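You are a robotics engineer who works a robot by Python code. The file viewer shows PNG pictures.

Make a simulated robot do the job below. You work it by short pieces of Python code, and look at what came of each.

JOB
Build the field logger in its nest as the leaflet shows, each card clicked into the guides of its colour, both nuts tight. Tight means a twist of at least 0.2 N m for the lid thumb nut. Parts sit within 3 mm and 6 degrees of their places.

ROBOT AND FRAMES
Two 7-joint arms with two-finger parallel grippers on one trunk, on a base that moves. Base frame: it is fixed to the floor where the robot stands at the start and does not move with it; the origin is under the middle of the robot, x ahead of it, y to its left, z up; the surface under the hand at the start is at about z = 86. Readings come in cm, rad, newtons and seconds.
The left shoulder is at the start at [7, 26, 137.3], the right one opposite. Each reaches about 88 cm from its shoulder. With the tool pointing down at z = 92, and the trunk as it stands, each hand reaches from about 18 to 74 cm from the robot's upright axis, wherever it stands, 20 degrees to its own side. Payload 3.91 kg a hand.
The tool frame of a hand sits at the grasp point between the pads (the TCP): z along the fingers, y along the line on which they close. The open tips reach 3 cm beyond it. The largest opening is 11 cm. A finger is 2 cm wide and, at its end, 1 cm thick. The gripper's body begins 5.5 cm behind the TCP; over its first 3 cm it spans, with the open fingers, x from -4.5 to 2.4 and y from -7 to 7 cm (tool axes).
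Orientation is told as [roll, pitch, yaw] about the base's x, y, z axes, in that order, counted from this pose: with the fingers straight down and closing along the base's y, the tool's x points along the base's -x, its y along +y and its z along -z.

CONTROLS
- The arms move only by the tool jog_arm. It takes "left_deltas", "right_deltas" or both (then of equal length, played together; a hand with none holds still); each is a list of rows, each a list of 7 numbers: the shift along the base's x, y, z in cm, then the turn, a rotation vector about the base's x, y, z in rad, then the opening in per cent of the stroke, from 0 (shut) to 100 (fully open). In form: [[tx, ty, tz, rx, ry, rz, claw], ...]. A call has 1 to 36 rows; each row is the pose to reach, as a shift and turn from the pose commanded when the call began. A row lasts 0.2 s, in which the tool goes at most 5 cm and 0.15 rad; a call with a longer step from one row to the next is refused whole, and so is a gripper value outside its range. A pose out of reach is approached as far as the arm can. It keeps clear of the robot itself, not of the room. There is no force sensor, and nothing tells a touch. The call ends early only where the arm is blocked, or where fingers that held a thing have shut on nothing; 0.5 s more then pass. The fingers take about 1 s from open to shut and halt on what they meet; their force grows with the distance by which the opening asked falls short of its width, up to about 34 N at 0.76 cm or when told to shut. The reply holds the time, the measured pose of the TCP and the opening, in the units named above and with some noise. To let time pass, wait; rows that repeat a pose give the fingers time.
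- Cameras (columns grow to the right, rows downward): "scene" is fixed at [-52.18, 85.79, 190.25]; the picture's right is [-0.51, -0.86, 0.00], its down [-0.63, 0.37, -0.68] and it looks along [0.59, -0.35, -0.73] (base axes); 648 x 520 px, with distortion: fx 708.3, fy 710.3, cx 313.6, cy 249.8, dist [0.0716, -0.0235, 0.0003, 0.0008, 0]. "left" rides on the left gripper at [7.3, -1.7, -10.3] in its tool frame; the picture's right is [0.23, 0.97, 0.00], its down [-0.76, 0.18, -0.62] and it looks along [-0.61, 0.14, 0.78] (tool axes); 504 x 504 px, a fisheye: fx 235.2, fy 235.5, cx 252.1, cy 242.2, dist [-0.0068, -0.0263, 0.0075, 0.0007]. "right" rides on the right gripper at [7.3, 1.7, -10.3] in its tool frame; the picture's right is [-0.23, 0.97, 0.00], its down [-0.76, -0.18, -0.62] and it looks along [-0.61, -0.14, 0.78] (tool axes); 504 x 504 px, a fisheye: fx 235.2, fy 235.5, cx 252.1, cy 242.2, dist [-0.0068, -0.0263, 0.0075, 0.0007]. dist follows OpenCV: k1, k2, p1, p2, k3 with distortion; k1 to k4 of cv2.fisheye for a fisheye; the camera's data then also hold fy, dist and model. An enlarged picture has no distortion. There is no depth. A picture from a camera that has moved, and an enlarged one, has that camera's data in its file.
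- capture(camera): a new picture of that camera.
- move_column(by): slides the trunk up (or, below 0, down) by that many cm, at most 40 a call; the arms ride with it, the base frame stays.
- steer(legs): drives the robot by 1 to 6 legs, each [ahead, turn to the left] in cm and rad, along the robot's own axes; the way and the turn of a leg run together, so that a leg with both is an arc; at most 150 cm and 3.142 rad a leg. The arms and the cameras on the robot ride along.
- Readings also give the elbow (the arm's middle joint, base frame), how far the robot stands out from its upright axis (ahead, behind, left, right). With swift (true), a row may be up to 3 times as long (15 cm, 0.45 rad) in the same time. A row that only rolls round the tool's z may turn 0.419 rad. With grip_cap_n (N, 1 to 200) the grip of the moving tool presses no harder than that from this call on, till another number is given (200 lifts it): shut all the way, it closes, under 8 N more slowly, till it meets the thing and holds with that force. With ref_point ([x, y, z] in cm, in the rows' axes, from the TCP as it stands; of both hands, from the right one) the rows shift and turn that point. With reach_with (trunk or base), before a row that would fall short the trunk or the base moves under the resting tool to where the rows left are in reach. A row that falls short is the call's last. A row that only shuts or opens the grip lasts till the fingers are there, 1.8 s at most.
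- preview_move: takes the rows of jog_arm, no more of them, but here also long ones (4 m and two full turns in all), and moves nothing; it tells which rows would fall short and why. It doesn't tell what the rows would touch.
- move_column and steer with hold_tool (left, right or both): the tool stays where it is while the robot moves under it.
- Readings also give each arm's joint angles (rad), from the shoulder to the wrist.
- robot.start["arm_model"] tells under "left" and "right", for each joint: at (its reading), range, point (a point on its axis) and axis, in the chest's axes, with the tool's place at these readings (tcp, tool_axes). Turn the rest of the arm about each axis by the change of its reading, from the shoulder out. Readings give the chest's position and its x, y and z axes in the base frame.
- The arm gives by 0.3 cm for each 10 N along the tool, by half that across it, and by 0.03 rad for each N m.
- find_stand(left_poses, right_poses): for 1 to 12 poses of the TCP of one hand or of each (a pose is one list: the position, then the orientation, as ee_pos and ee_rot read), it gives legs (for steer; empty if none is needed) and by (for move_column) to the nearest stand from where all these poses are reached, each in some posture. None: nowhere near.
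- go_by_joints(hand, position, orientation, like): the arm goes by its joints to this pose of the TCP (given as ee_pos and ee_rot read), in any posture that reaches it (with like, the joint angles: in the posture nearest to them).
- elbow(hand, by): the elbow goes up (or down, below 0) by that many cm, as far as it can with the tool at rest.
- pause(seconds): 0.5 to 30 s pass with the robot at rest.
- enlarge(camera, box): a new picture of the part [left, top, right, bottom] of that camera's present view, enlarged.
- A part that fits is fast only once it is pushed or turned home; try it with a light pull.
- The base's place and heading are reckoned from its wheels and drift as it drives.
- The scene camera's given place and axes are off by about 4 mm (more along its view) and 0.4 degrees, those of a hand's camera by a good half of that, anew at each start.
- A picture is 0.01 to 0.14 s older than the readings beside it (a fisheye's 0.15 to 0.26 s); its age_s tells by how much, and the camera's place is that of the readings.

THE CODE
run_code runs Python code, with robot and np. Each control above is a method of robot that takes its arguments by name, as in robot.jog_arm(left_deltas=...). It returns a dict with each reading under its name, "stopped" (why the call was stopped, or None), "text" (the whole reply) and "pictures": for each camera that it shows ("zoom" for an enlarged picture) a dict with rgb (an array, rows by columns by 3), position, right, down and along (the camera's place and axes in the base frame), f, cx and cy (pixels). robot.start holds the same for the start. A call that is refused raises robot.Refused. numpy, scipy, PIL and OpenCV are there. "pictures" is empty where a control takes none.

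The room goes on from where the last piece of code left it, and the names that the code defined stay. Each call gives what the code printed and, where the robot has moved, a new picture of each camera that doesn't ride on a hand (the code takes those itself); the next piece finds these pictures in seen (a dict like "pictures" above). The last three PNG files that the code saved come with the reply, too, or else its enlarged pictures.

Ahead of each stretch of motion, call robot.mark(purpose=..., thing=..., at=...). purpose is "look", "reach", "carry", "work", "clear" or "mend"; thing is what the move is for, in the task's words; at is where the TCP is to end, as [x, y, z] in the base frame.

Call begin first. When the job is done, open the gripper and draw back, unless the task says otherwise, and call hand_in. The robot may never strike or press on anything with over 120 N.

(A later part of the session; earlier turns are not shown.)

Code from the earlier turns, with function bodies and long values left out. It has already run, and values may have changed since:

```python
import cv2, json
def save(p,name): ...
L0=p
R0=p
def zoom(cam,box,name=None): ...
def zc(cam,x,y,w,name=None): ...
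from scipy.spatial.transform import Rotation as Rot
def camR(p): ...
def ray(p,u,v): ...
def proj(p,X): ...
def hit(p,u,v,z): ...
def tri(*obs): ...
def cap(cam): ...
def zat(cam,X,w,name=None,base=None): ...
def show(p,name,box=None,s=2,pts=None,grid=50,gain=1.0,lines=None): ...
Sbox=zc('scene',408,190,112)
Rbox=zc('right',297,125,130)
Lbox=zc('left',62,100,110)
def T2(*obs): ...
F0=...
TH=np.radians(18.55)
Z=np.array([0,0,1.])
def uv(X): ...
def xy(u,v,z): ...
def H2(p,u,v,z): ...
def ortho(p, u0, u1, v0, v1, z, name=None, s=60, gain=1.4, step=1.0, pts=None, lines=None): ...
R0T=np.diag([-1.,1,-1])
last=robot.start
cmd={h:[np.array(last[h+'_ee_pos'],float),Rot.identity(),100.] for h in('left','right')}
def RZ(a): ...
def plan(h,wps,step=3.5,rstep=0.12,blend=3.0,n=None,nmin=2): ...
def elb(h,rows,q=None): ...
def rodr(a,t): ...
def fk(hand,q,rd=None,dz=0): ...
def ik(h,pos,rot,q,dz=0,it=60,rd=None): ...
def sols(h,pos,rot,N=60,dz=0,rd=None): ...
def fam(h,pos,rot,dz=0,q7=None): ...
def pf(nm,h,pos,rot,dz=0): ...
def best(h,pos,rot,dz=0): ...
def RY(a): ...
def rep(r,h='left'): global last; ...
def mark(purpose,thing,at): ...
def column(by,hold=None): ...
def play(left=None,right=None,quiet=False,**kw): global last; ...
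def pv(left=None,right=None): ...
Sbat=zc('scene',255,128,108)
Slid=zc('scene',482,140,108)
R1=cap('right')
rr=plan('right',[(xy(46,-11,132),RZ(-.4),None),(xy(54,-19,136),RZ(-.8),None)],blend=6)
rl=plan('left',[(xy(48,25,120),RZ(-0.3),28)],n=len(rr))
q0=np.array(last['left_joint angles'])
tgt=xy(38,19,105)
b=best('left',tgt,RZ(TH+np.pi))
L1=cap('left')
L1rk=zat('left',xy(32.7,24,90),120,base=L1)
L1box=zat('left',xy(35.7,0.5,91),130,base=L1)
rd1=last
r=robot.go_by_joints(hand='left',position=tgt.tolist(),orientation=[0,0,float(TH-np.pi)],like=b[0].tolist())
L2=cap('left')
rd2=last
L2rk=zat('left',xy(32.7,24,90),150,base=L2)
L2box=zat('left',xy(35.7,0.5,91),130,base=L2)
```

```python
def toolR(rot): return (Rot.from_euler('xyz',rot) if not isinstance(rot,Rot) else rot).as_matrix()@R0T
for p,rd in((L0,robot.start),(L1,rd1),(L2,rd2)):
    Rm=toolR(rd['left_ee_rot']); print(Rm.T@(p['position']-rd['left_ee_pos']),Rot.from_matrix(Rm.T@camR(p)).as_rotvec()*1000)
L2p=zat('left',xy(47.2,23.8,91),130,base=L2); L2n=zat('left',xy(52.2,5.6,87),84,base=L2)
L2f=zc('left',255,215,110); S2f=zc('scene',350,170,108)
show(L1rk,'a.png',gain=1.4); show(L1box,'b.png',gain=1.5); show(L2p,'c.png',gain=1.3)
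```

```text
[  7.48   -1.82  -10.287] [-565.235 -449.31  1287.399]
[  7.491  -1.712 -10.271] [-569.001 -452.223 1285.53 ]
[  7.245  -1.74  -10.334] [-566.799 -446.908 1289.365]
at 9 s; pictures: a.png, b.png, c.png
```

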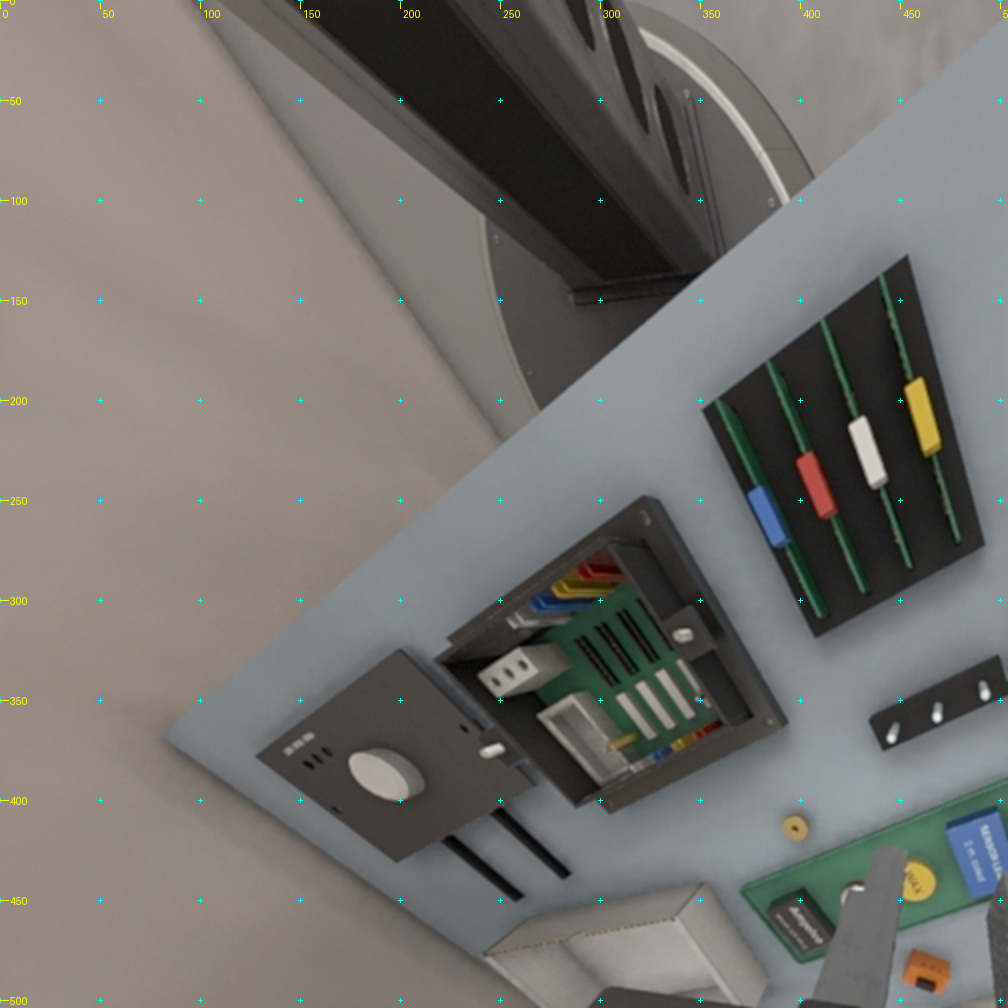

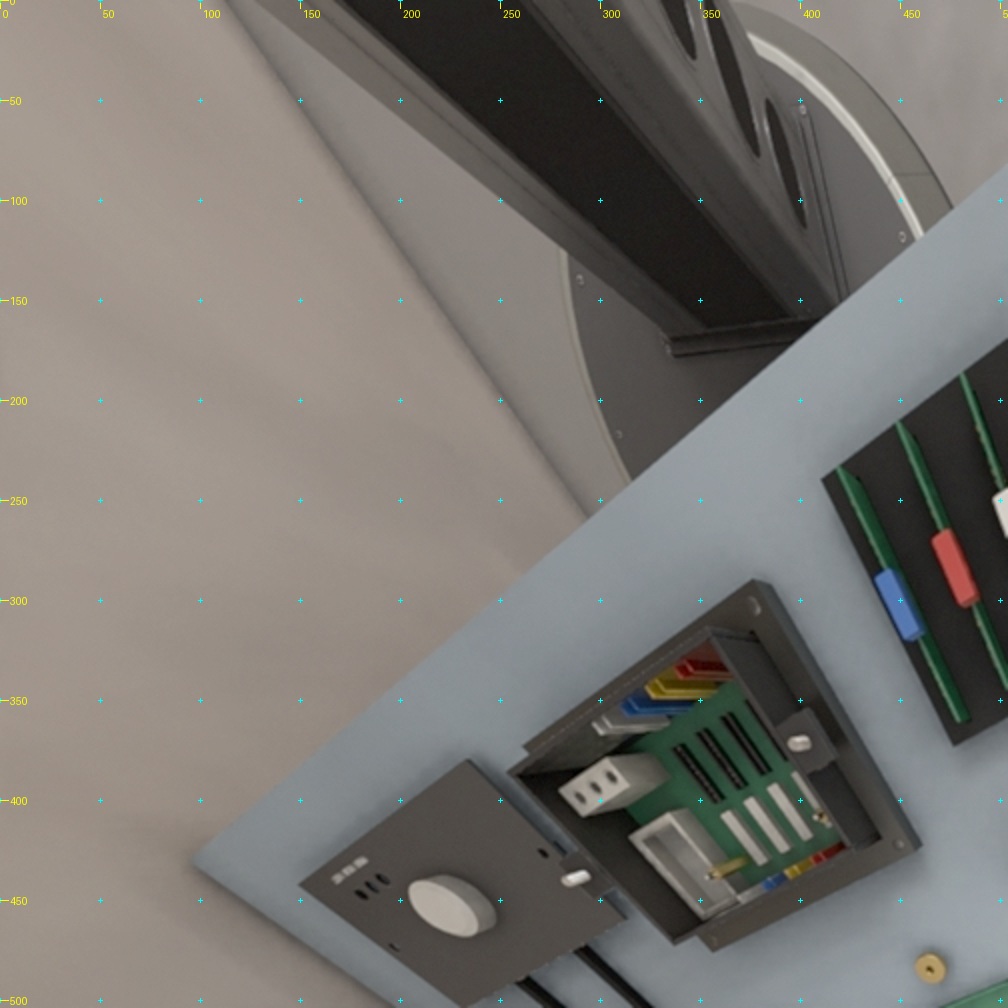

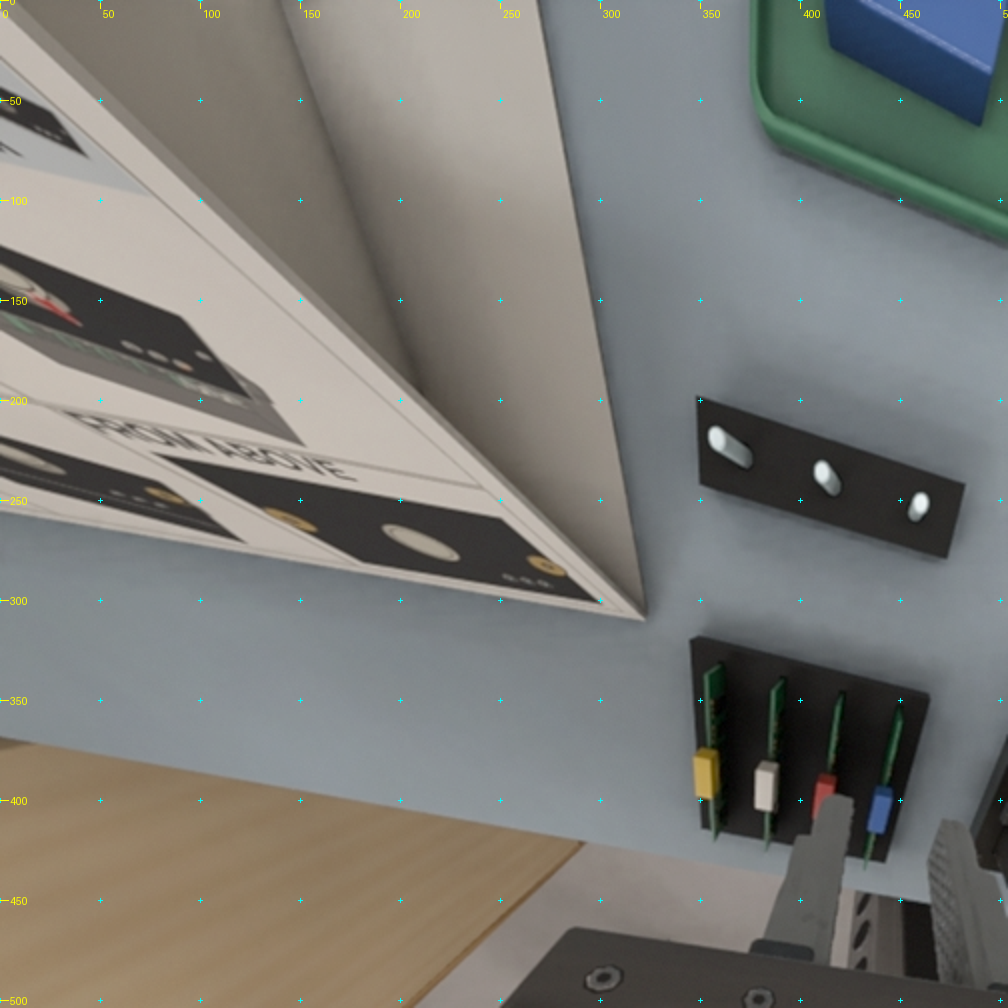

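```python
def tw(pts,pos=None,rot=None):
    pos=last['left_ee_pos'] if pos is None else pos; rot=last['left_ee_rot'] if rot is None else rot
    return np.array(pts,float)@toolR(rot).T+pos
o=last['left_opening']/2
tips=tw([[x,y,3] for x in(-1,1) for y in(-o,o)])
show(L2f,'a.png',gain=1.4,pts=tips); show(S2f,'b.png',gain=1.4,pts=tips); show(L2n,'c.png',gain=1.2)
```

```text
at 9 s; pictures: a.png, b.png, c.png
```

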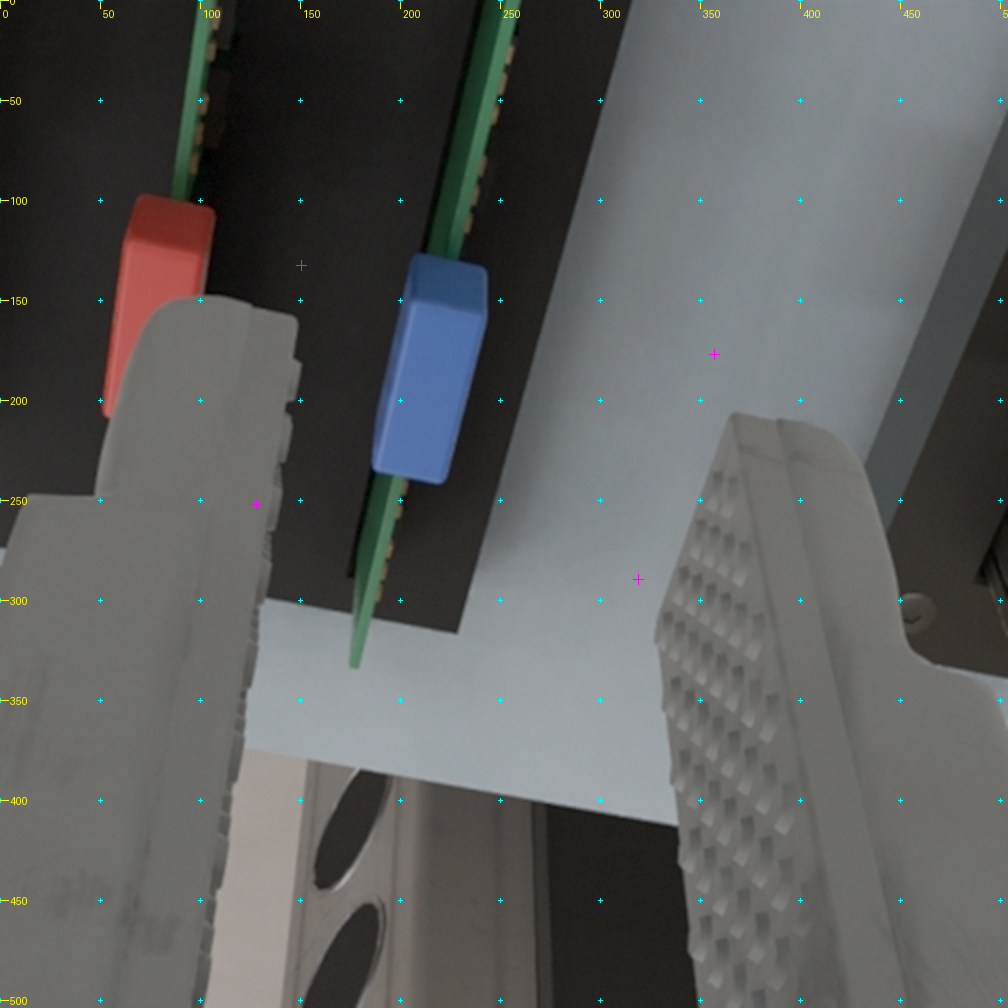

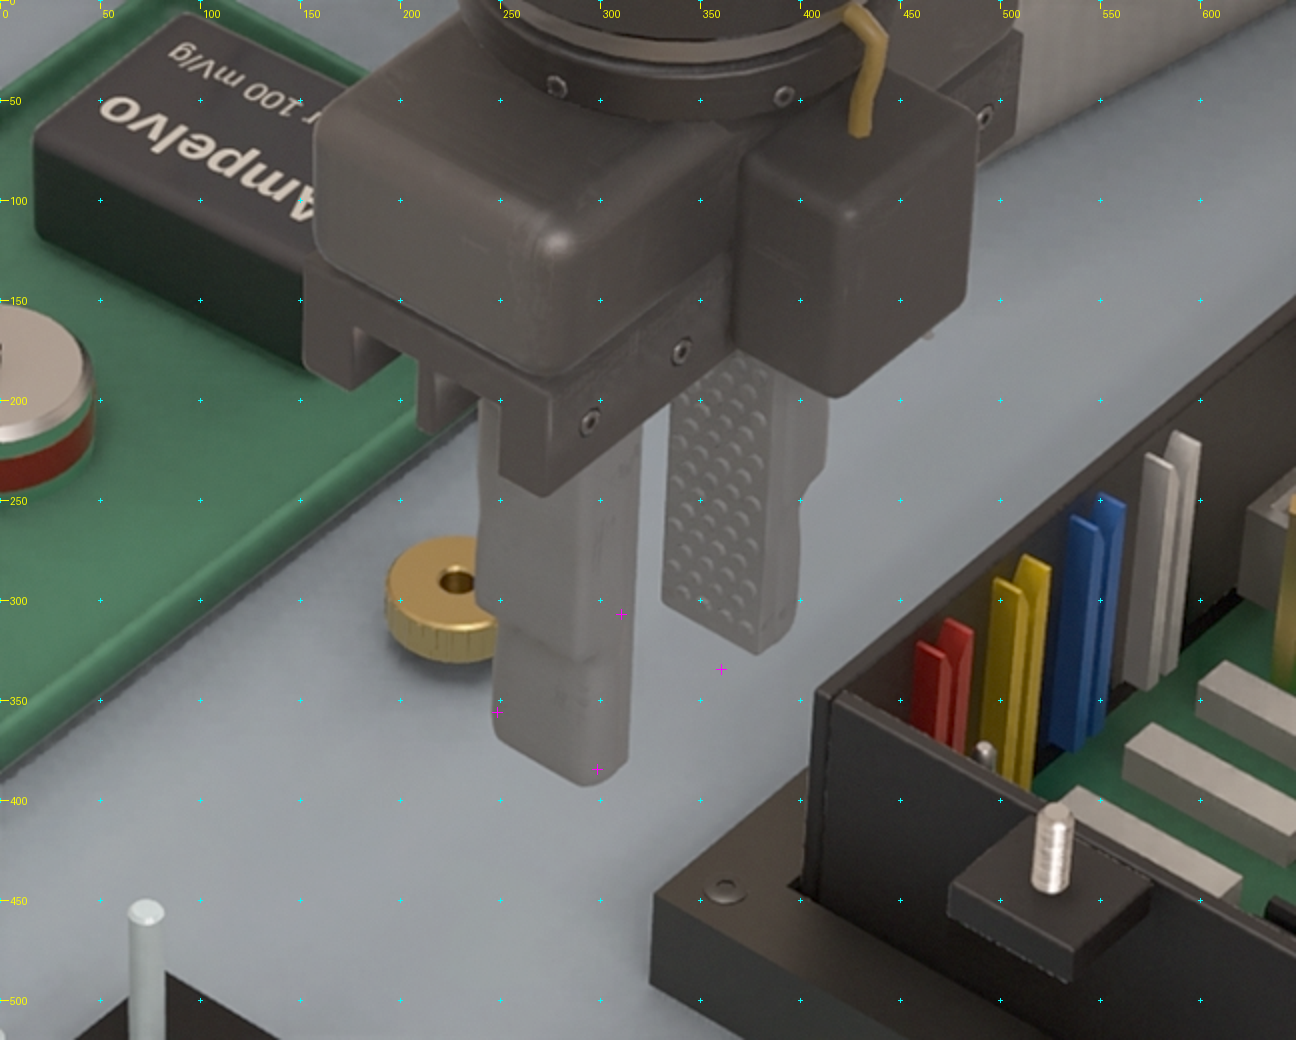

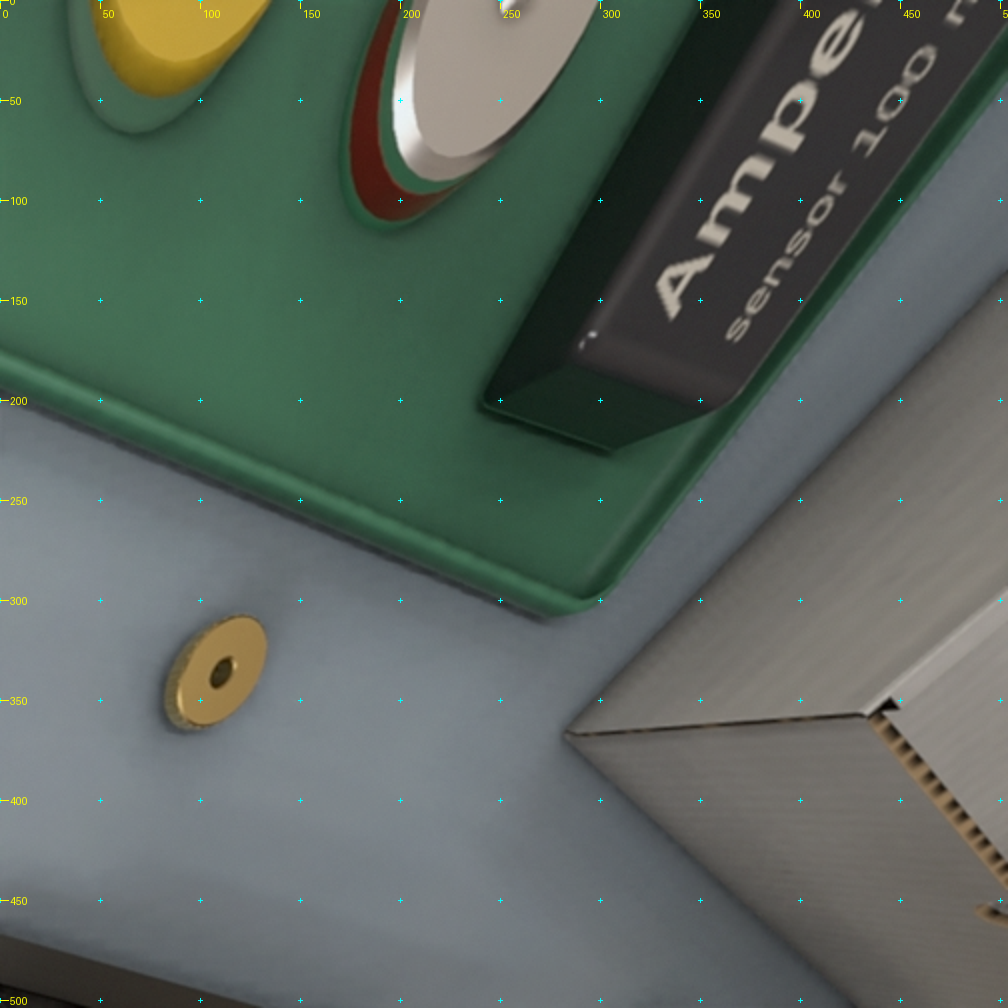

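```python
from scipy.optimize import least_squares
from scipy.sparse import lil_matrix
OBS={k:list(v) for k,v in F0.items()}
def add(p,**kw):
    for k,(u,v) in kw.items(): OBS.setdefault(k,[]).append((p,u,v))
add(L2rk,yF=(308,253),yN=(329,758),wF=(510,302),wN=(486,788),rF=(705,349),bF=(892,393),bN=(785,843),yT=(297,560),wT=(481,601),bT=(827,671))
add(L2box,studL=(61,558),studR=(782,715),postL=(207,408),postR=(576,497),h1=(418,707),h2=(464,716),h3=(509,726),sFL=(133,174),sFR=(811,358),cFL=(227,285),cFR=(904,460),cNR=(529,829),crNL=(438,596),crNR=(556,623),blFL=(415,683),blFR=(552,711),blNL=(382,726),blNR=(514,754),kwNL=(346,511))
add(Sbox,crNL=(838,423),crNR=(961,316),crFL=(556,276),crFR=(683,173),blFL=(916,400),blFR=(1055,278),blNR=(1129,314),blNL=(989,440),kwNL=(668,532),nFL=(139,453)); OBS.pop('nFL')
add(Rbox,crNL=(324,681),crNR=(232,741),crFL=(402,840),crFR=(313,892),blFL=(325,644),blFR=(210,718),blNR=(186,673),blNL=(302,597),kwNL=(419,666))
add(Lbox,crNL=(331,686),crNR=(253,696),crFR=(396,862),blFL=(234,617),blFR=(137,630),blNR=(85,569),blNL=(187,554),kwNL=(458,720))
add(L2p,p3=(716,438),p2=(822,472),p1=(921,504)); add(L2n,n1=(222,672))
add(L1rk,bN=(717,401),bF=(819,616),rN=(768,361),rF=(864,593),wN=(822,319),wF=(911,569),yN=(881,274),yF=(959,544),p1=(891,737),p2=(937,716),p3=(984,694),n1=(795,828))
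add(L1box,studL=(794,744),studR=(567,880),h1=(611,777),h2=(595,787),h3=(580,797),sNL=(754,605),sFL=(899,844),sFR=(713,941),cNR=(507,771),cFR=(674,944),cNL=(711,627))
add(L2f,fa=(733,412),fb=(657,620)); add(S2f,fa=(661,602),fb=(757,656))
def camname(p):
    if 'cam' in p: return p['cam']
    if p['rgb'].shape[1]==648: return 'scene'
    return 'right' if any(np.allclose(p['position'],q['position']) for q in RV) else 'left'
RV=[R0,R1,cap('right')]
def vkey(p): return tuple(np.round(p['position'],2))+tuple(np.round(p['along'],3))
CAL={c:np.zeros(6) for c in('scene','left','right')}; VD={}
def cor(p,view=True):
    if p.get('cord'): return p
    x=CAL[camname(p)]+(VD.get(vkey(p),0) if view else 0); Rm=camR(p); q=dict(p); q['cam']=camname(p)
    q['position']=p['position']+Rm@x[:3]; R2=Rm@Rot.from_rotvec(x[3:]).as_matrix()
    q['right'],q['down'],q['along']=R2.T; q['cord']=True; return q
SAMEZ=[['studL','studR'],['postL','postR'],['h1','h2','h3','blFL','blFR','blNL','blNR'],['sNL','sNR','sFL','sFR'],['cNL','cNR','cFL','cFR'],['bN','bF','rN','rF','wN','wF','yN','yF'],['bT','rT','wT','yT'],['p1','p2','p3'],['crNL','crNR','crFL','crFR']]
def bundle(sv=(0.02,0.0005),verbose=True):
    global PT
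    names=[k for k in OBS if len(OBS[k])>=2]; cams=list(CAL); views=[]
    rows=[]
    for i,k in enumerate(names):
        for p,u,v in OBS[k]:
            vk=vkey(p)
            if vk not in views: views.append(vk)
            o,d=ray(p,(u+.5)/2-.5,(v+.5)/2-.5); Rm=camR(p); dc=Rm.T@d
            e1=np.cross(dc,[0,1,0]); e1/=np.linalg.norm(e1); e2=np.cross(dc,e1)
            rows.append((i,cams.index(camname(p)),views.index(vk),o,Rm,e1,e2,k))
    I,Cc,Vv=[np.array([r[j] for r in rows]) for j in range(3)]; O,RM,E1,E2=[np.array([r[j] for r in rows]) for j in range(3,7)]
    X0=np.array([T2(*OBS[k])[0] for k in names]); nv=len(views)
    sc=np.array([[.4,.4,.8,.007,.007,.007],[.2,.2,.4,.004,.004,.004],[.2,.2,.4,.004,.004,.004]])
    def f(x):
        C=x[:18].reshape(3,6); W=x[18:18+6*nv].reshape(nv,6); X=x[18+6*nv:].reshape(-1,3); y=C[Cc]+W[Vv]
        c=np.einsum('nij,ni->nj',RM,X[I]-O)-y[:,:3]; c=Rot.from_rotvec(-y[:,3:]).apply(c)
        r=np.c_[(c*E1).sum(1),(c*E2).sum(1)]/0.03
        zz=[ (X[[names.index(k) for k in g],2]-X[[names.index(k) for k in g],2].mean())/0.02 for g in SAMEZ]
        return np.r_[r.ravel(),(C/sc).ravel(),(W/np.repeat(sv,3)).ravel(),np.concatenate(zz)]
    s=least_squares(f,np.r_[np.zeros(18+6*nv),X0.ravel()],loss='soft_l1',f_scale=2,x_scale='jac')
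    x=s.x
    for i,c in enumerate(cams): CAL[c]=x[6*i:6*i+6]
    for i,vk in enumerate(views): VD[vk]=x[18+6*i:24+6*i]
    PT=dict(zip(names,x[18+6*nv:].reshape(-1,3)))
    res=np.linalg.norm(f(x)[:2*len(rows)].reshape(-1,2),axis=1)*0.03
    print('rms',np.sqrt((res**2).mean()),'bad',[(rows[i][7],cams[rows[i][1]],round(res[i],2)) for i in np.where(res>0.09)[0]])
    for c in cams: print(c,CAL[c][:3],CAL[c][3:]*1000)
    if verbose:
        for vk in views: print(np.array(vk[:3]),VD[vk][:3],VD[vk][3:]*1000)
        for k in names: print(k,uv(PT[k]))
bundle()
print('tips in tool (cmd)',(np.array([PT['fa'],PT['fb']])-cmd['left'][0])@toolR(cmd['left'][1]))
```

```text
rms 0.07908666403961842 bad [('sFL', 'left', np.float64(0.11)), ('cNL', 'right', np.float64(0.09)), ('cNR', 'right', np.float64(0.74)), ('wF', 'left', np.float64(0.14)), ('yF', 'left', np.float64(0.21)), ('p3', 'left', np.float64(0.13)), ('crNL', 'right', np.float64(0.25)), ('crNR', 'right', np.float64(0.28)), ('blFL', 'left', np.float64(0.1))]
scene [-0.53  -0.474  1.543] [-3.223  0.704 -1.527]
left [-0.054 -0.291  0.088] [-3.82  -1.074 -5.549]
right [ 0.156  0.211 -0.21 ] [-7.108  4.417  3.725]
[-52.18  85.79 190.25] [-0.001 -0.001  0.001] [-0.016  0.004 -0.008]
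[ 24.08   5.1  132.92] [ 0.001  0.002 -0.001] [-0.083  0.061  0.053]
[ 28.44  50.41 126.7 ] [-0.033 -0.004 -0.001] [ 0.014 -0.503 -0.375]
[ 36.37  34.12 115.4 ] [-0.001 -0.009  0.02 ] [-0.064  0.029 -0.096]
[ 29.89  39.46 130.33] [ 0.033  0.011 -0.018] [-0.004  0.441  0.405]
studL [36.031 10.376 94.664]
studR [36.067 -8.873 94.663]
postL [39.285  7.771 92.402]
postR [39.324 -1.833 92.398]
h1 [32.519 -3.228 91.52 ]
h2 [32.531 -4.695 91.526]
h3 [32.524 -6.186 91.52 ]
sNL [29.188 10.045 88.577]
sNR [29.291 -8.641 88.576]
sFL [42.838 10.114 88.576]
sFR [42.989 -8.606 88.579]
cNL [30.183  9.148 93.073]
cNR [30.192 -7.619 93.087]
cFL [41.929  9.143 93.086]
cFR [41.934 -7.629 93.078]
bN [27.637 18.607 90.635]
bF [38.452 18.65  90.639]
rN [27.617 22.196 90.637]
rF [38.46  22.21  90.649]
wN [27.605 25.75  90.65 ]
wF [38.465 25.778 90.641]
yN [27.587 29.312 90.638]
yF [38.467 29.319 90.642]
bT [33.014 18.666 91.878]
rT [32.981 22.187 91.89 ]
wT [33.005 25.765 91.893]
yT [33.008 29.323 91.883]
p1 [47.339 20.07  92.319]
p2 [47.332 24.042 92.324]
p3 [47.332 28.005 92.327]
n1 [52.121  6.163 87.706]
crNL [35.053 -3.145 89.531]
crNR [35.049 -7.003 89.549]
blFL [33.314 -2.53  91.544]
blFR [33.295 -6.949 91.537]
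blNL [31.725 -2.529 91.534]
blNR [31.686 -6.939 91.55 ]
kwNL [36.436  0.082 88.253]
crFL [41.376 -3.06  89.529]
crFR [41.318 -6.94  89.535]
fa [ 38.953  17.488 102.261]
fb [ 37.067  17.492 102.245]
tips in tool (cmd) [[ 0.953  1.512  2.739]
 [-0.933  1.508  2.755]]
at 9 s; pictures: none, as the robot has not moved
```

```python
def drop(k,p): OBS[k]=[o for o in OBS[k] if o[0] is not p]
drop('cNR',Rbox);drop('crNL',Rbox);drop('crNR',Rbox)
RC=RZ(TH-np.pi)
def go(wps,check=True,quiet=False,jog={},**kw):
    rows=plan('left',wps,**kw)
    if check:
        t=robot.preview_move(left_deltas=rows[:36].tolist())['text']
        if 'short' in t: print('NOT MOVED',t); raise RuntimeError('short')
    r=play(rows,quiet=quiet,**jog)
    if r['stopped']: raise RuntimeError('stopped')
    return r
mark('reach','red card',xy(33,22.2,93.5))
go([(xy(33.5,21.9,99.5),RC,22),(xy(33,22.2,96.2),RC,20)],step=2.5)
L3=cap('left'); L3rk=zc('left',255,160,230); L3box=zc('left',410,170,150); L3f=zc('left',255,190,110)
show(L3rk,'a.png',gain=1.4); show(L3box,'b.png',gain=1.5); show(L3f,'c.png',gain=1.4)
```

```text
stopped None | t 10.5 | uv [32.999 22.174 96.19 ] cmd [33.  22.2 96.2] rot [-0.002, -0.004, -2.821] cmd [ 0.     0.    -2.818] open 2.25
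   q [1.206, 0.88, -2.187, 2.346, -1.004, -0.766, 0.059] elbow [ 46.128  40.868 132.02 ] chest [0.0, 0.01, 142.76]
    left joints allow a turn about the tool's z of [2.967, -2.967]
at 11 s; pictures: scene, a.png, b.png, c.png
```

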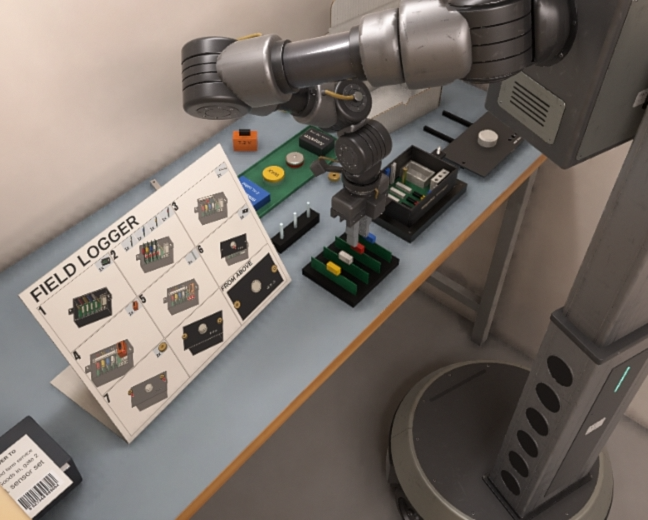

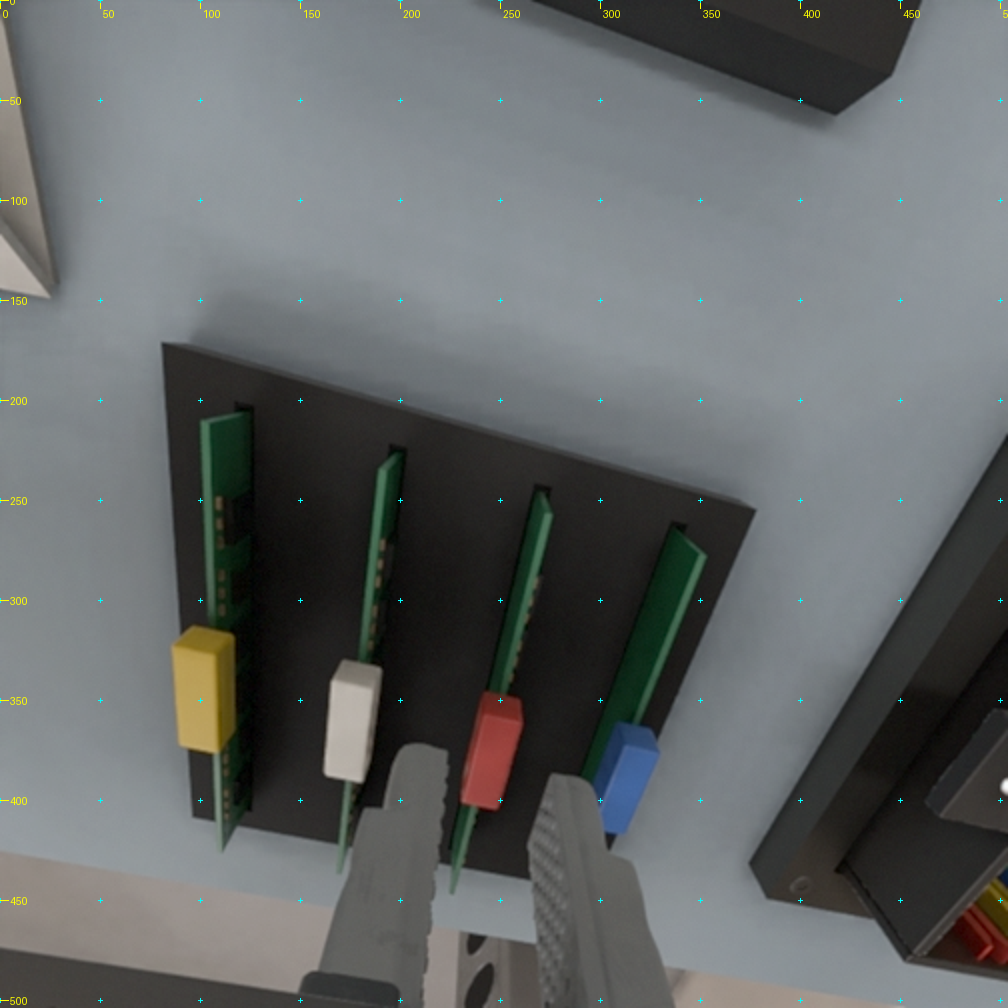

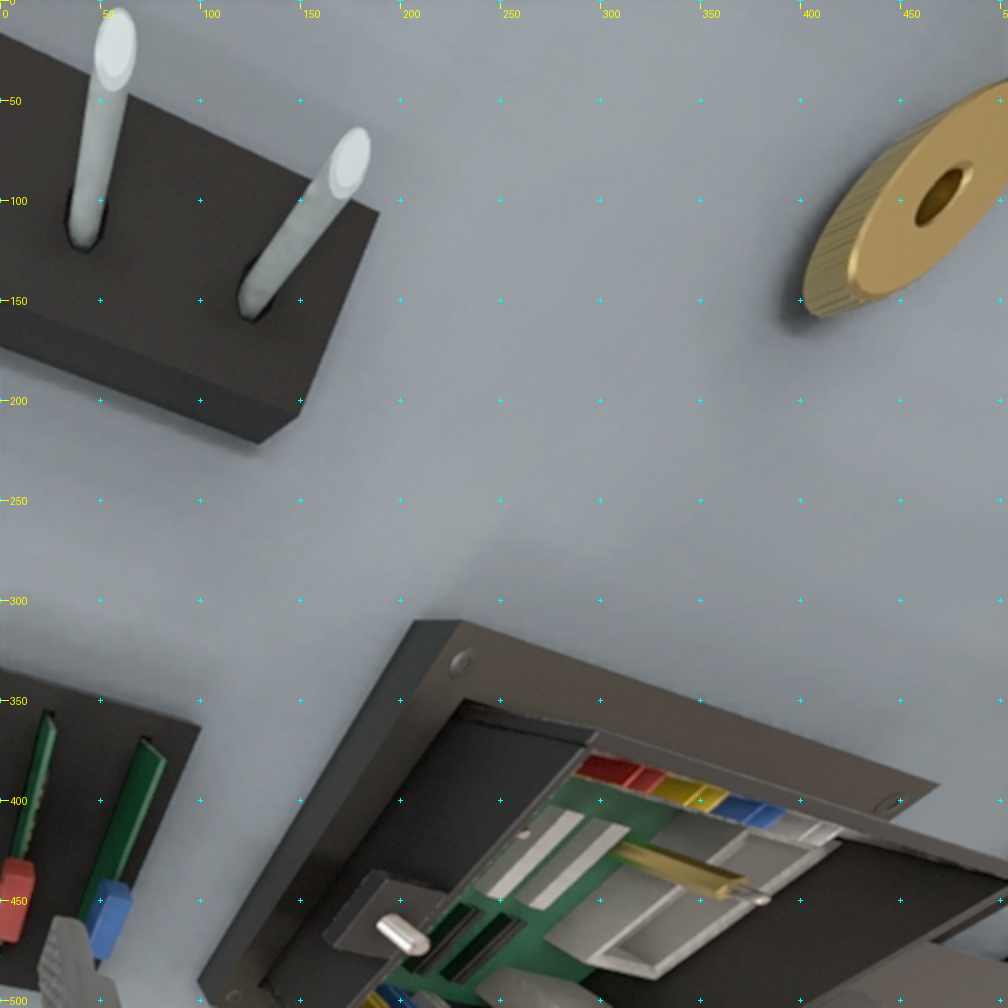

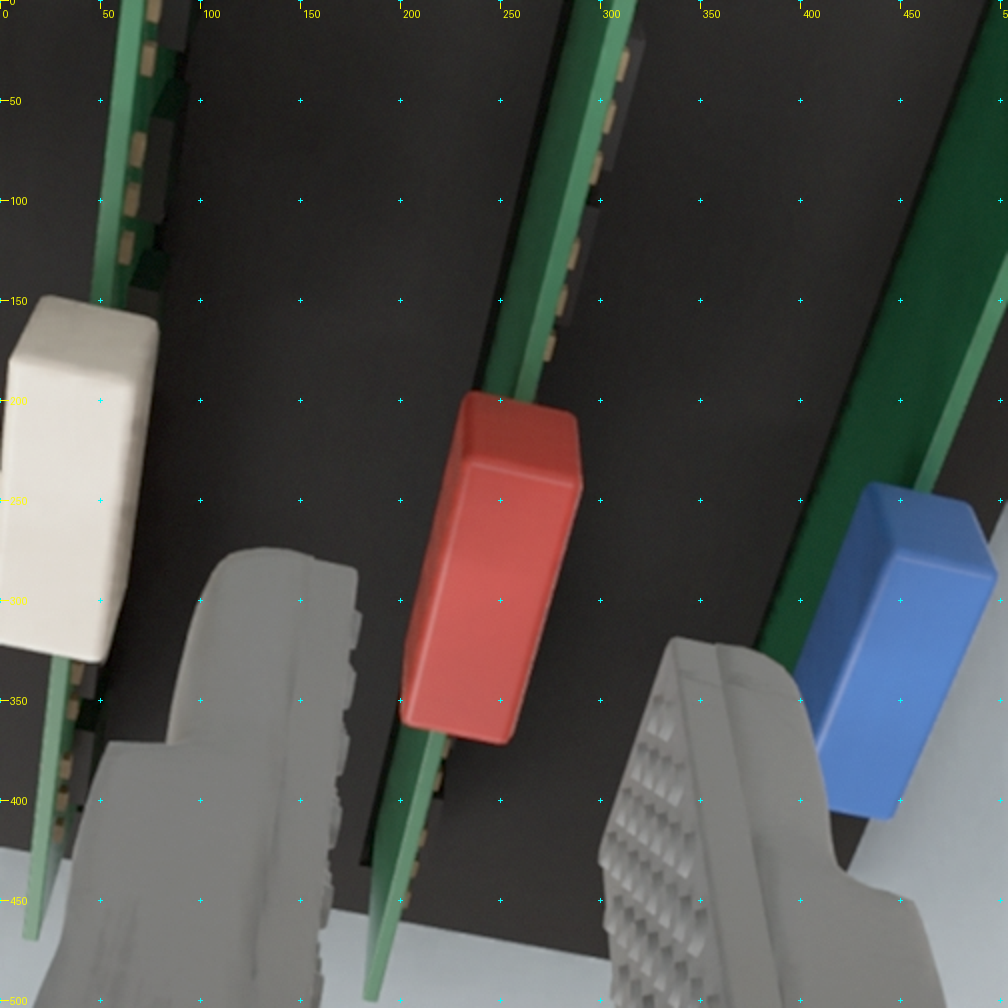

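```python
add(L3rk,yF=(206,421),yN=(222,852),wF=(384,469),rF=(548,511),bF=(703,555),yT=(196,696),wT=(348,728),sNL=(801,884))
add(L3f,wN=(30,939),rN=(371,1000),rT=(493,611))
add(L3box,p2=(115,49),p1=(350,162),n1=(942,196),sFL=(460,661),cFL=(598,731),studL=(419,943),postR=(765,901))
bundle()
c3=cor(L3f); Rm=toolR(cmd['left'][1])
def hitplane(p,u,v,P0,n):
    o,d=ray(p,(u+.5)/2-.5,(v+.5)/2-.5); return o+d*((P0-o)@n)/(d@n)
for uv_ in((357,568),(673,637),(600,858)):
    X=hitplane(c3,*uv_,cmd['left'][0]-Z*2.75,Z); print(uv(X))
for uv_ in((465,459),(583,484),(402,723),(511,745)): print('tab',uv(H2(c3,*uv_,PT['rT'][2])))
```

```text
rms 0.048651660014817015 bad [('studL', 'left', np.float64(0.11)), ('cFL', 'left', np.float64(0.11)), ('wF', 'left', np.float64(0.15)), ('yF', 'left', np.float64(0.22)), ('wT', 'left', np.float64(0.11)), ('wT', 'left', np.float64(0.1)), ('p3', 'left', np.float64(0.13)), ('blFL', 'left', np.float64(0.11))]
scene [-0.477 -0.234  0.548] [-3.505  0.345 -2.16 ]
left [-0.006 -0.305  0.141] [-3.635 -0.411 -6.206]
right [-0.152  0.21  -0.21 ] [-8.181  3.925  3.428]
[-52.18  85.79 190.25] [-0.001 -0.001  0.   ] [-0.017  0.002 -0.011]
[ 24.08   5.1  132.92] [-0.001  0.002 -0.001] [-0.09   0.055  0.049]
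[ 28.44  50.41 126.7 ] [-0.006 -0.01   0.009] [-0.109 -0.171 -0.01 ]
[ 36.37  34.12 115.4 ] [ 0.023 -0.133  0.081] [ 0.375  0.263 -0.165]
[ 29.89  39.46 130.33] [ 0.007  0.013 -0.017] [-0.04   0.062  0.041]
[ 30.79  35.52 106.48] [-0.025  0.059 -0.039] [-0.264 -0.156  0.056]
studL [36.025 10.197 94.25 ]
studR [36.068 -9.258 94.257]
postL [39.301  7.566 91.991]
postR [39.345 -2.135 91.988]
h1 [32.479 -3.55  91.094]
h2 [32.492 -5.032 91.101]
h3 [32.487 -6.539 91.094]
sNL [29.107  9.853 88.108]
sNR [29.216 -9.021 88.11 ]
sFL [42.898  9.943 88.102]
sFR [43.061 -8.987 88.109]
cNL [30.114  8.948 92.666]
cNR [30.156 -8.015 92.675]
cFL [41.957  8.951 92.678]
cFR [41.994 -7.993 92.667]
bN [27.535 18.498 90.211]
bF [38.452 18.552 90.213]
rN [27.508 22.113 90.215]
rF [38.463 22.154 90.224]
wN [27.494 25.705 90.228]
wF [38.451 25.741 90.217]
yN [27.476 29.294 90.21 ]
yF [38.449 29.322 90.219]
bT [32.963 18.559 91.457]
rT [32.922 22.096 91.47 ]
wT [32.965 25.732 91.465]
yT [32.967 29.323 91.455]
p1 [47.433 19.992 91.908]
p2 [47.419 24.002 91.913]
p3 [47.415 28.    91.916]
n1 [52.266  5.946 87.248]
crNL [35.078 -3.438 89.105]
crNR [35.062 -7.384 89.105]
blFL [33.279 -2.842 91.118]
blFR [33.264 -7.308 91.111]
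blNL [31.676 -2.844 91.108]
blNR [31.642 -7.301 91.123]
kwNL [36.433 -0.206 87.794]
crFL [41.416 -3.372 89.091]
crFR [41.364 -7.291 89.095]
fa [ 38.956  17.385 101.958]
fb [ 37.053  17.387 101.942]
[34.054 23.349 93.45 ]
[34.046 20.98  93.45 ]
[32.004 20.969 93.45 ]
tab [34.179 22.602 91.47 ]
tab [34.191 21.629 91.47 ]
tab [31.665 22.588 91.47 ]
tab [31.668 21.603 91.47 ]
at 11 s; pictures: none, as the robot has not moved
```

```python
import time
time.sleep(0.3)
L3g=zc('left',255,190,110)
print(L3g['position'],L3f['position'],np.abs(L3g['rgb'].astype(float)-L3f['rgb']).mean(), cv2.phaseCorrelate(L3g['rgb'][:256,:,1].astype(np.float32),L3f['rgb'][:256,:,1].astype(np.float32)))
S3f=zc('scene',356,240,108)
show(S3f,'a.png',gain=1.4)
```

```text
[ 30.79  35.52 106.48] [ 30.79  35.52 106.48] 1.955678644914756 ((-0.008738617855158282, -0.0016937531912049053), 0.9574867422925308)
at 11 s; pictures: a.png
```

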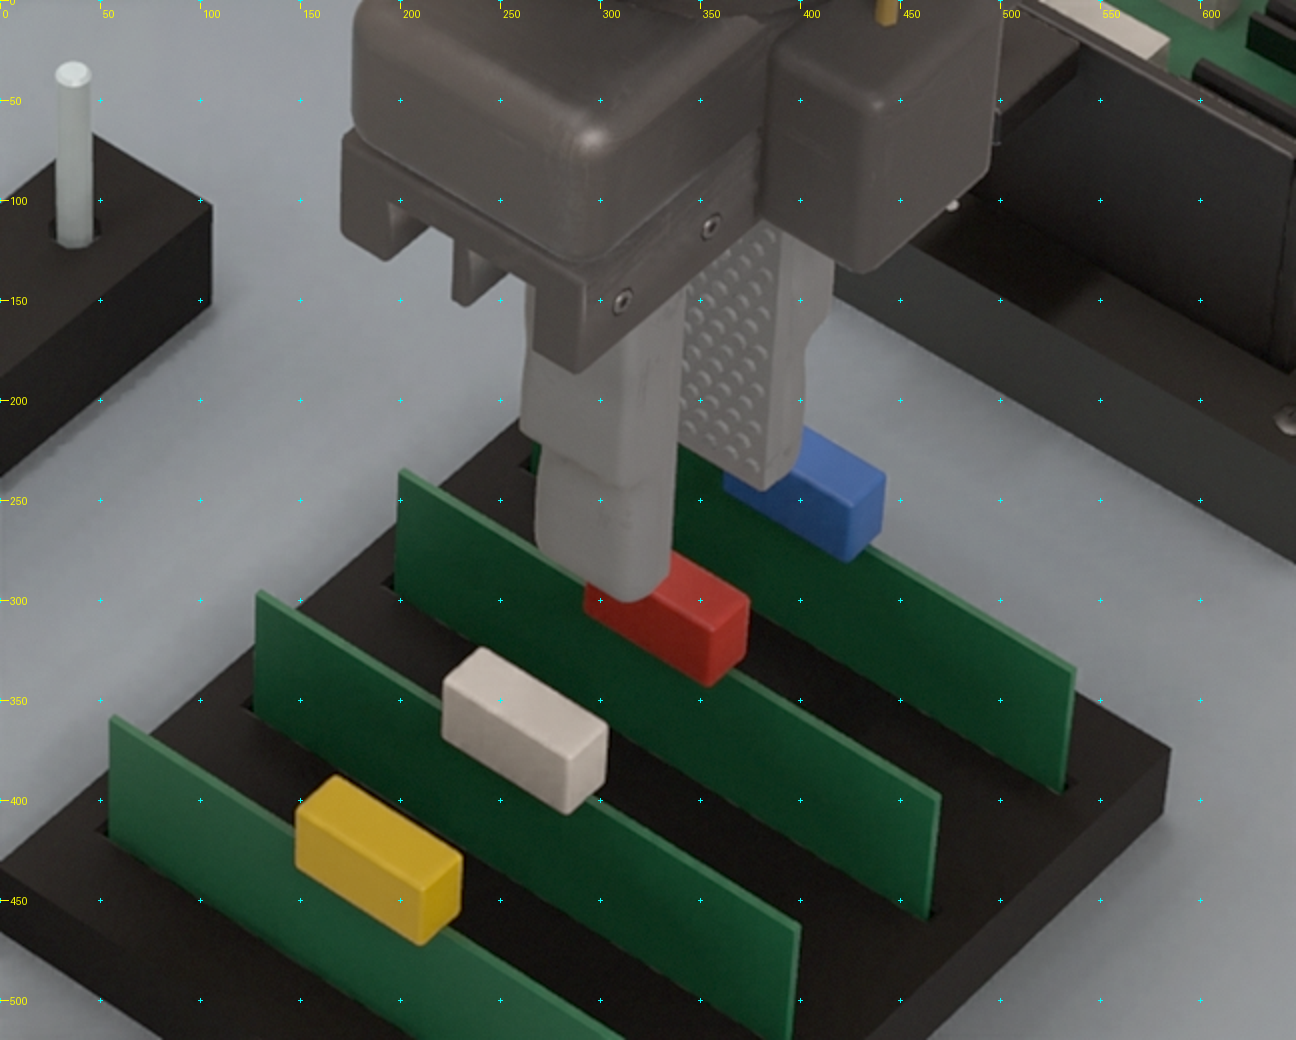

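```python
add(S3f,fc=(762,492)); add(L3f,fc=(600,858))
bundle(sv=(0.07,0.002))
for k,p in (('fa',L2f),('fb',L2f),('fc',L3f)):
    c=cor(p); print(k,(PT[k]-c['position'])@camR(c))
c3=cor(L3f)
for uv_ in((357,568),(673,637),(600,858)): print(uv(H2(c3,*uv_,PT['fc'][2])))
for uv_ in((465,459),(583,484),(402,723),(511,745)): print('tab',uv(H2(c3,*uv_,PT['rT'][2])))
def resid(k):
    return [(camname(p),np.round((proj(cor(p),PT[k])[0]+.5)*2-.5-[u,v],1).tolist()) for p,u,v in OBS[k]]
for k in('yF','wF','p3','wT'): print(k,resid(k))
```

```text
rms 0.04818401749686049 bad [('studL', 'left', np.float64(0.1)), ('sFR', 'left', np.float64(0.09)), ('cFL', 'left', np.float64(0.1)), ('wF', 'left', np.float64(0.15)), ('yF', 'left', np.float64(0.22)), ('wT', 'left', np.float64(0.11)), ('wT', 'left', np.float64(0.1)), ('p3', 'left', np.float64(0.11)), ('blFL', 'left', np.float64(0.11)), ('fc', 'scene', np.float64(0.11)), ('fc', 'left', np.float64(0.09))]
scene [-0.486 -0.377  1.046] [-3.213  0.404 -1.1  ]
left [-0.057 -0.267  0.062] [-4.071 -0.521 -4.748]
right [-0.006  0.148 -0.237] [-7.011  3.376  3.815]
[-52.18  85.79 190.25] [-0.013 -0.01   0.007] [-0.256  0.033 -0.09 ]
[ 24.08   5.1  132.92] [-0.001  0.017 -0.007] [-1.396  0.793  0.882]
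[ 28.44  50.41 126.7 ] [-0.003 -0.06   0.042] [-0.554 -0.908 -0.979]
[ 36.37  34.12 115.4 ] [ 0.021 -0.106  0.104] [ 0.227  0.05  -0.799]
[ 29.89  39.46 130.33] [ 0.001  0.026 -0.041] [0.02  1.068 0.591]
[ 30.79  35.52 106.48] [-0.027  0.11  -0.102] [-0.612 -0.327  0.13 ]
studL [36.026 10.298 94.468]
studR [36.051 -9.051 94.473]
postL [39.284  7.685 92.224]
postR [39.317 -1.966 92.224]
h1 [32.487 -3.369 91.325]
h2 [32.499 -4.844 91.332]
h3 [32.492 -6.342 91.325]
sNL [29.144  9.97  88.363]
sNR [29.237 -8.802 88.364]
sFL [42.866 10.044 88.357]
sFR [43.008 -8.783 88.364]
cNL [30.145  9.065 92.891]
cNR [30.172 -7.808 92.899]
cFL [41.928  9.058 92.906]
cFR [41.946 -7.798 92.892]
bN [27.59  18.568 90.449]
bF [38.451 18.613 90.455]
rN [27.563 22.17  90.457]
rF [38.466 22.197 90.465]
wN [27.555 25.742 90.469]
wF [38.458 25.765 90.459]
yN [27.542 29.31  90.45 ]
yF [38.46  29.328 90.46 ]
bT [32.99  18.624 91.69 ]
rT [32.952 22.148 91.704]
wT [33.    25.762 91.699]
yT [33.005 29.334 91.69 ]
p1 [47.384 20.04  92.151]
p2 [47.374 24.028 92.157]
p3 [47.372 28.001 92.159]
n1 [52.177  6.07  87.525]
crNL [35.074 -3.255 89.352]
crNR [35.054 -7.18  89.352]
blFL [33.285 -2.666 91.35 ]
blFR [33.265 -7.108 91.342]
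blNL [31.689 -2.666 91.339]
blNR [31.651 -7.099 91.354]
kwNL [36.425 -0.044 88.047]
crFL [41.378 -3.198 89.338]
crFR [41.322 -7.096 89.343]
fa [ 38.954  17.447 102.131]
fb [ 37.061  17.45  102.112]
fc [31.986 21.083 93.513]
fa [ 1.834 -2.509 14.543]
fb [ 1.399 -1.085 15.713]
fc [ 0.931 -1.079 15.725]
[33.998 23.397 93.513]
[33.985 21.007 93.513]
[31.925 20.999 93.513]
tab [34.203 22.658 91.704]
tab [34.214 21.69  91.704]
tab [31.699 22.647 91.704]
tab [31.7   21.667 91.704]
yF [('scene', [-0.3, -3.2]), ('right', [-1.1, 0.9]), ('left', [1.2, -1.5]), ('left', [-0.4, -2.5]), ('left', [-0.7, -4.3]), ('left', [-0.1, -1.8])]
wF [('scene', [-1.2, -1.8]), ('right', [-0.5, 0.8]), ('left', [0.7, -1.5]), ('left', [0.5, -2.0]), ('left', [-1.4, -2.4]), ('left', [-0.2, -1.4])]
p3 [('scene', [-0.3, 1.3]), ('right', [0.5, -0.7]), ('left', [-1.5, -0.1]), ('left', [1.6, 1.3]), ('left', [1.3, 0.6])]
wT [('scene', [1.4, 1.0]), ('right', [0.0, 1.0]), ('left', [2.9, 2.6]), ('left', [0.5, 0.2]), ('left', [0.3, 4.3])]
at 11 s; pictures: none, as the robot has not moved
```

```python
def grip(c,quiet=False,**kw):
    return play([[0,0,0,0,0,0,c]],quiet=quiet,**kw)
mark('reach','red card',xy(33,22.17,93.15))
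go([(xy(33,22.17,93.15),RC,20)],step=1.2)
grip(0)
L4f=zc('left',255,190,110); L4rk=zc('left',255,160,230); S4f=zc('scene',356,240,108)
show(L4f,'a.png',gain=1.4); show(S4f,'b.png',gain=1.4); show(L4rk,'c.png',gain=1.4)
```

```text
stopped None | t 11.6 | uv [32.932 22.228 93.16 ] cmd [33.   22.17 93.15] rot [-0.002, -0.004, -2.821] cmd [ 0.     0.    -2.818] open 2.25
   q [1.121, 0.881, -2.162, 2.25, -0.913, -0.782, -0.068] elbow [ 45.222  41.626 130.1  ] chest [0.06, 0.04, 142.65]
    left joints allow a turn about the tool's z of [2.967, -2.967]
stopped None | t 12.4 | uv [33.043 22.18  93.08 ] cmd [33.   22.17 93.15] rot [0.0, -0.004, -2.821] cmd [ 0.     0.    -2.818] open 0.87
   q [1.119, 0.88, -2.162, 2.251, -0.915, -0.784, -0.065] elbow [ 45.449  41.455 129.77 ] chest [0.05, 0.05, 142.65]
    left joints allow a turn about the tool's z of [2.967, -2.967]
at 12 s; pictures: scene, a.png, b.png, c.png
```

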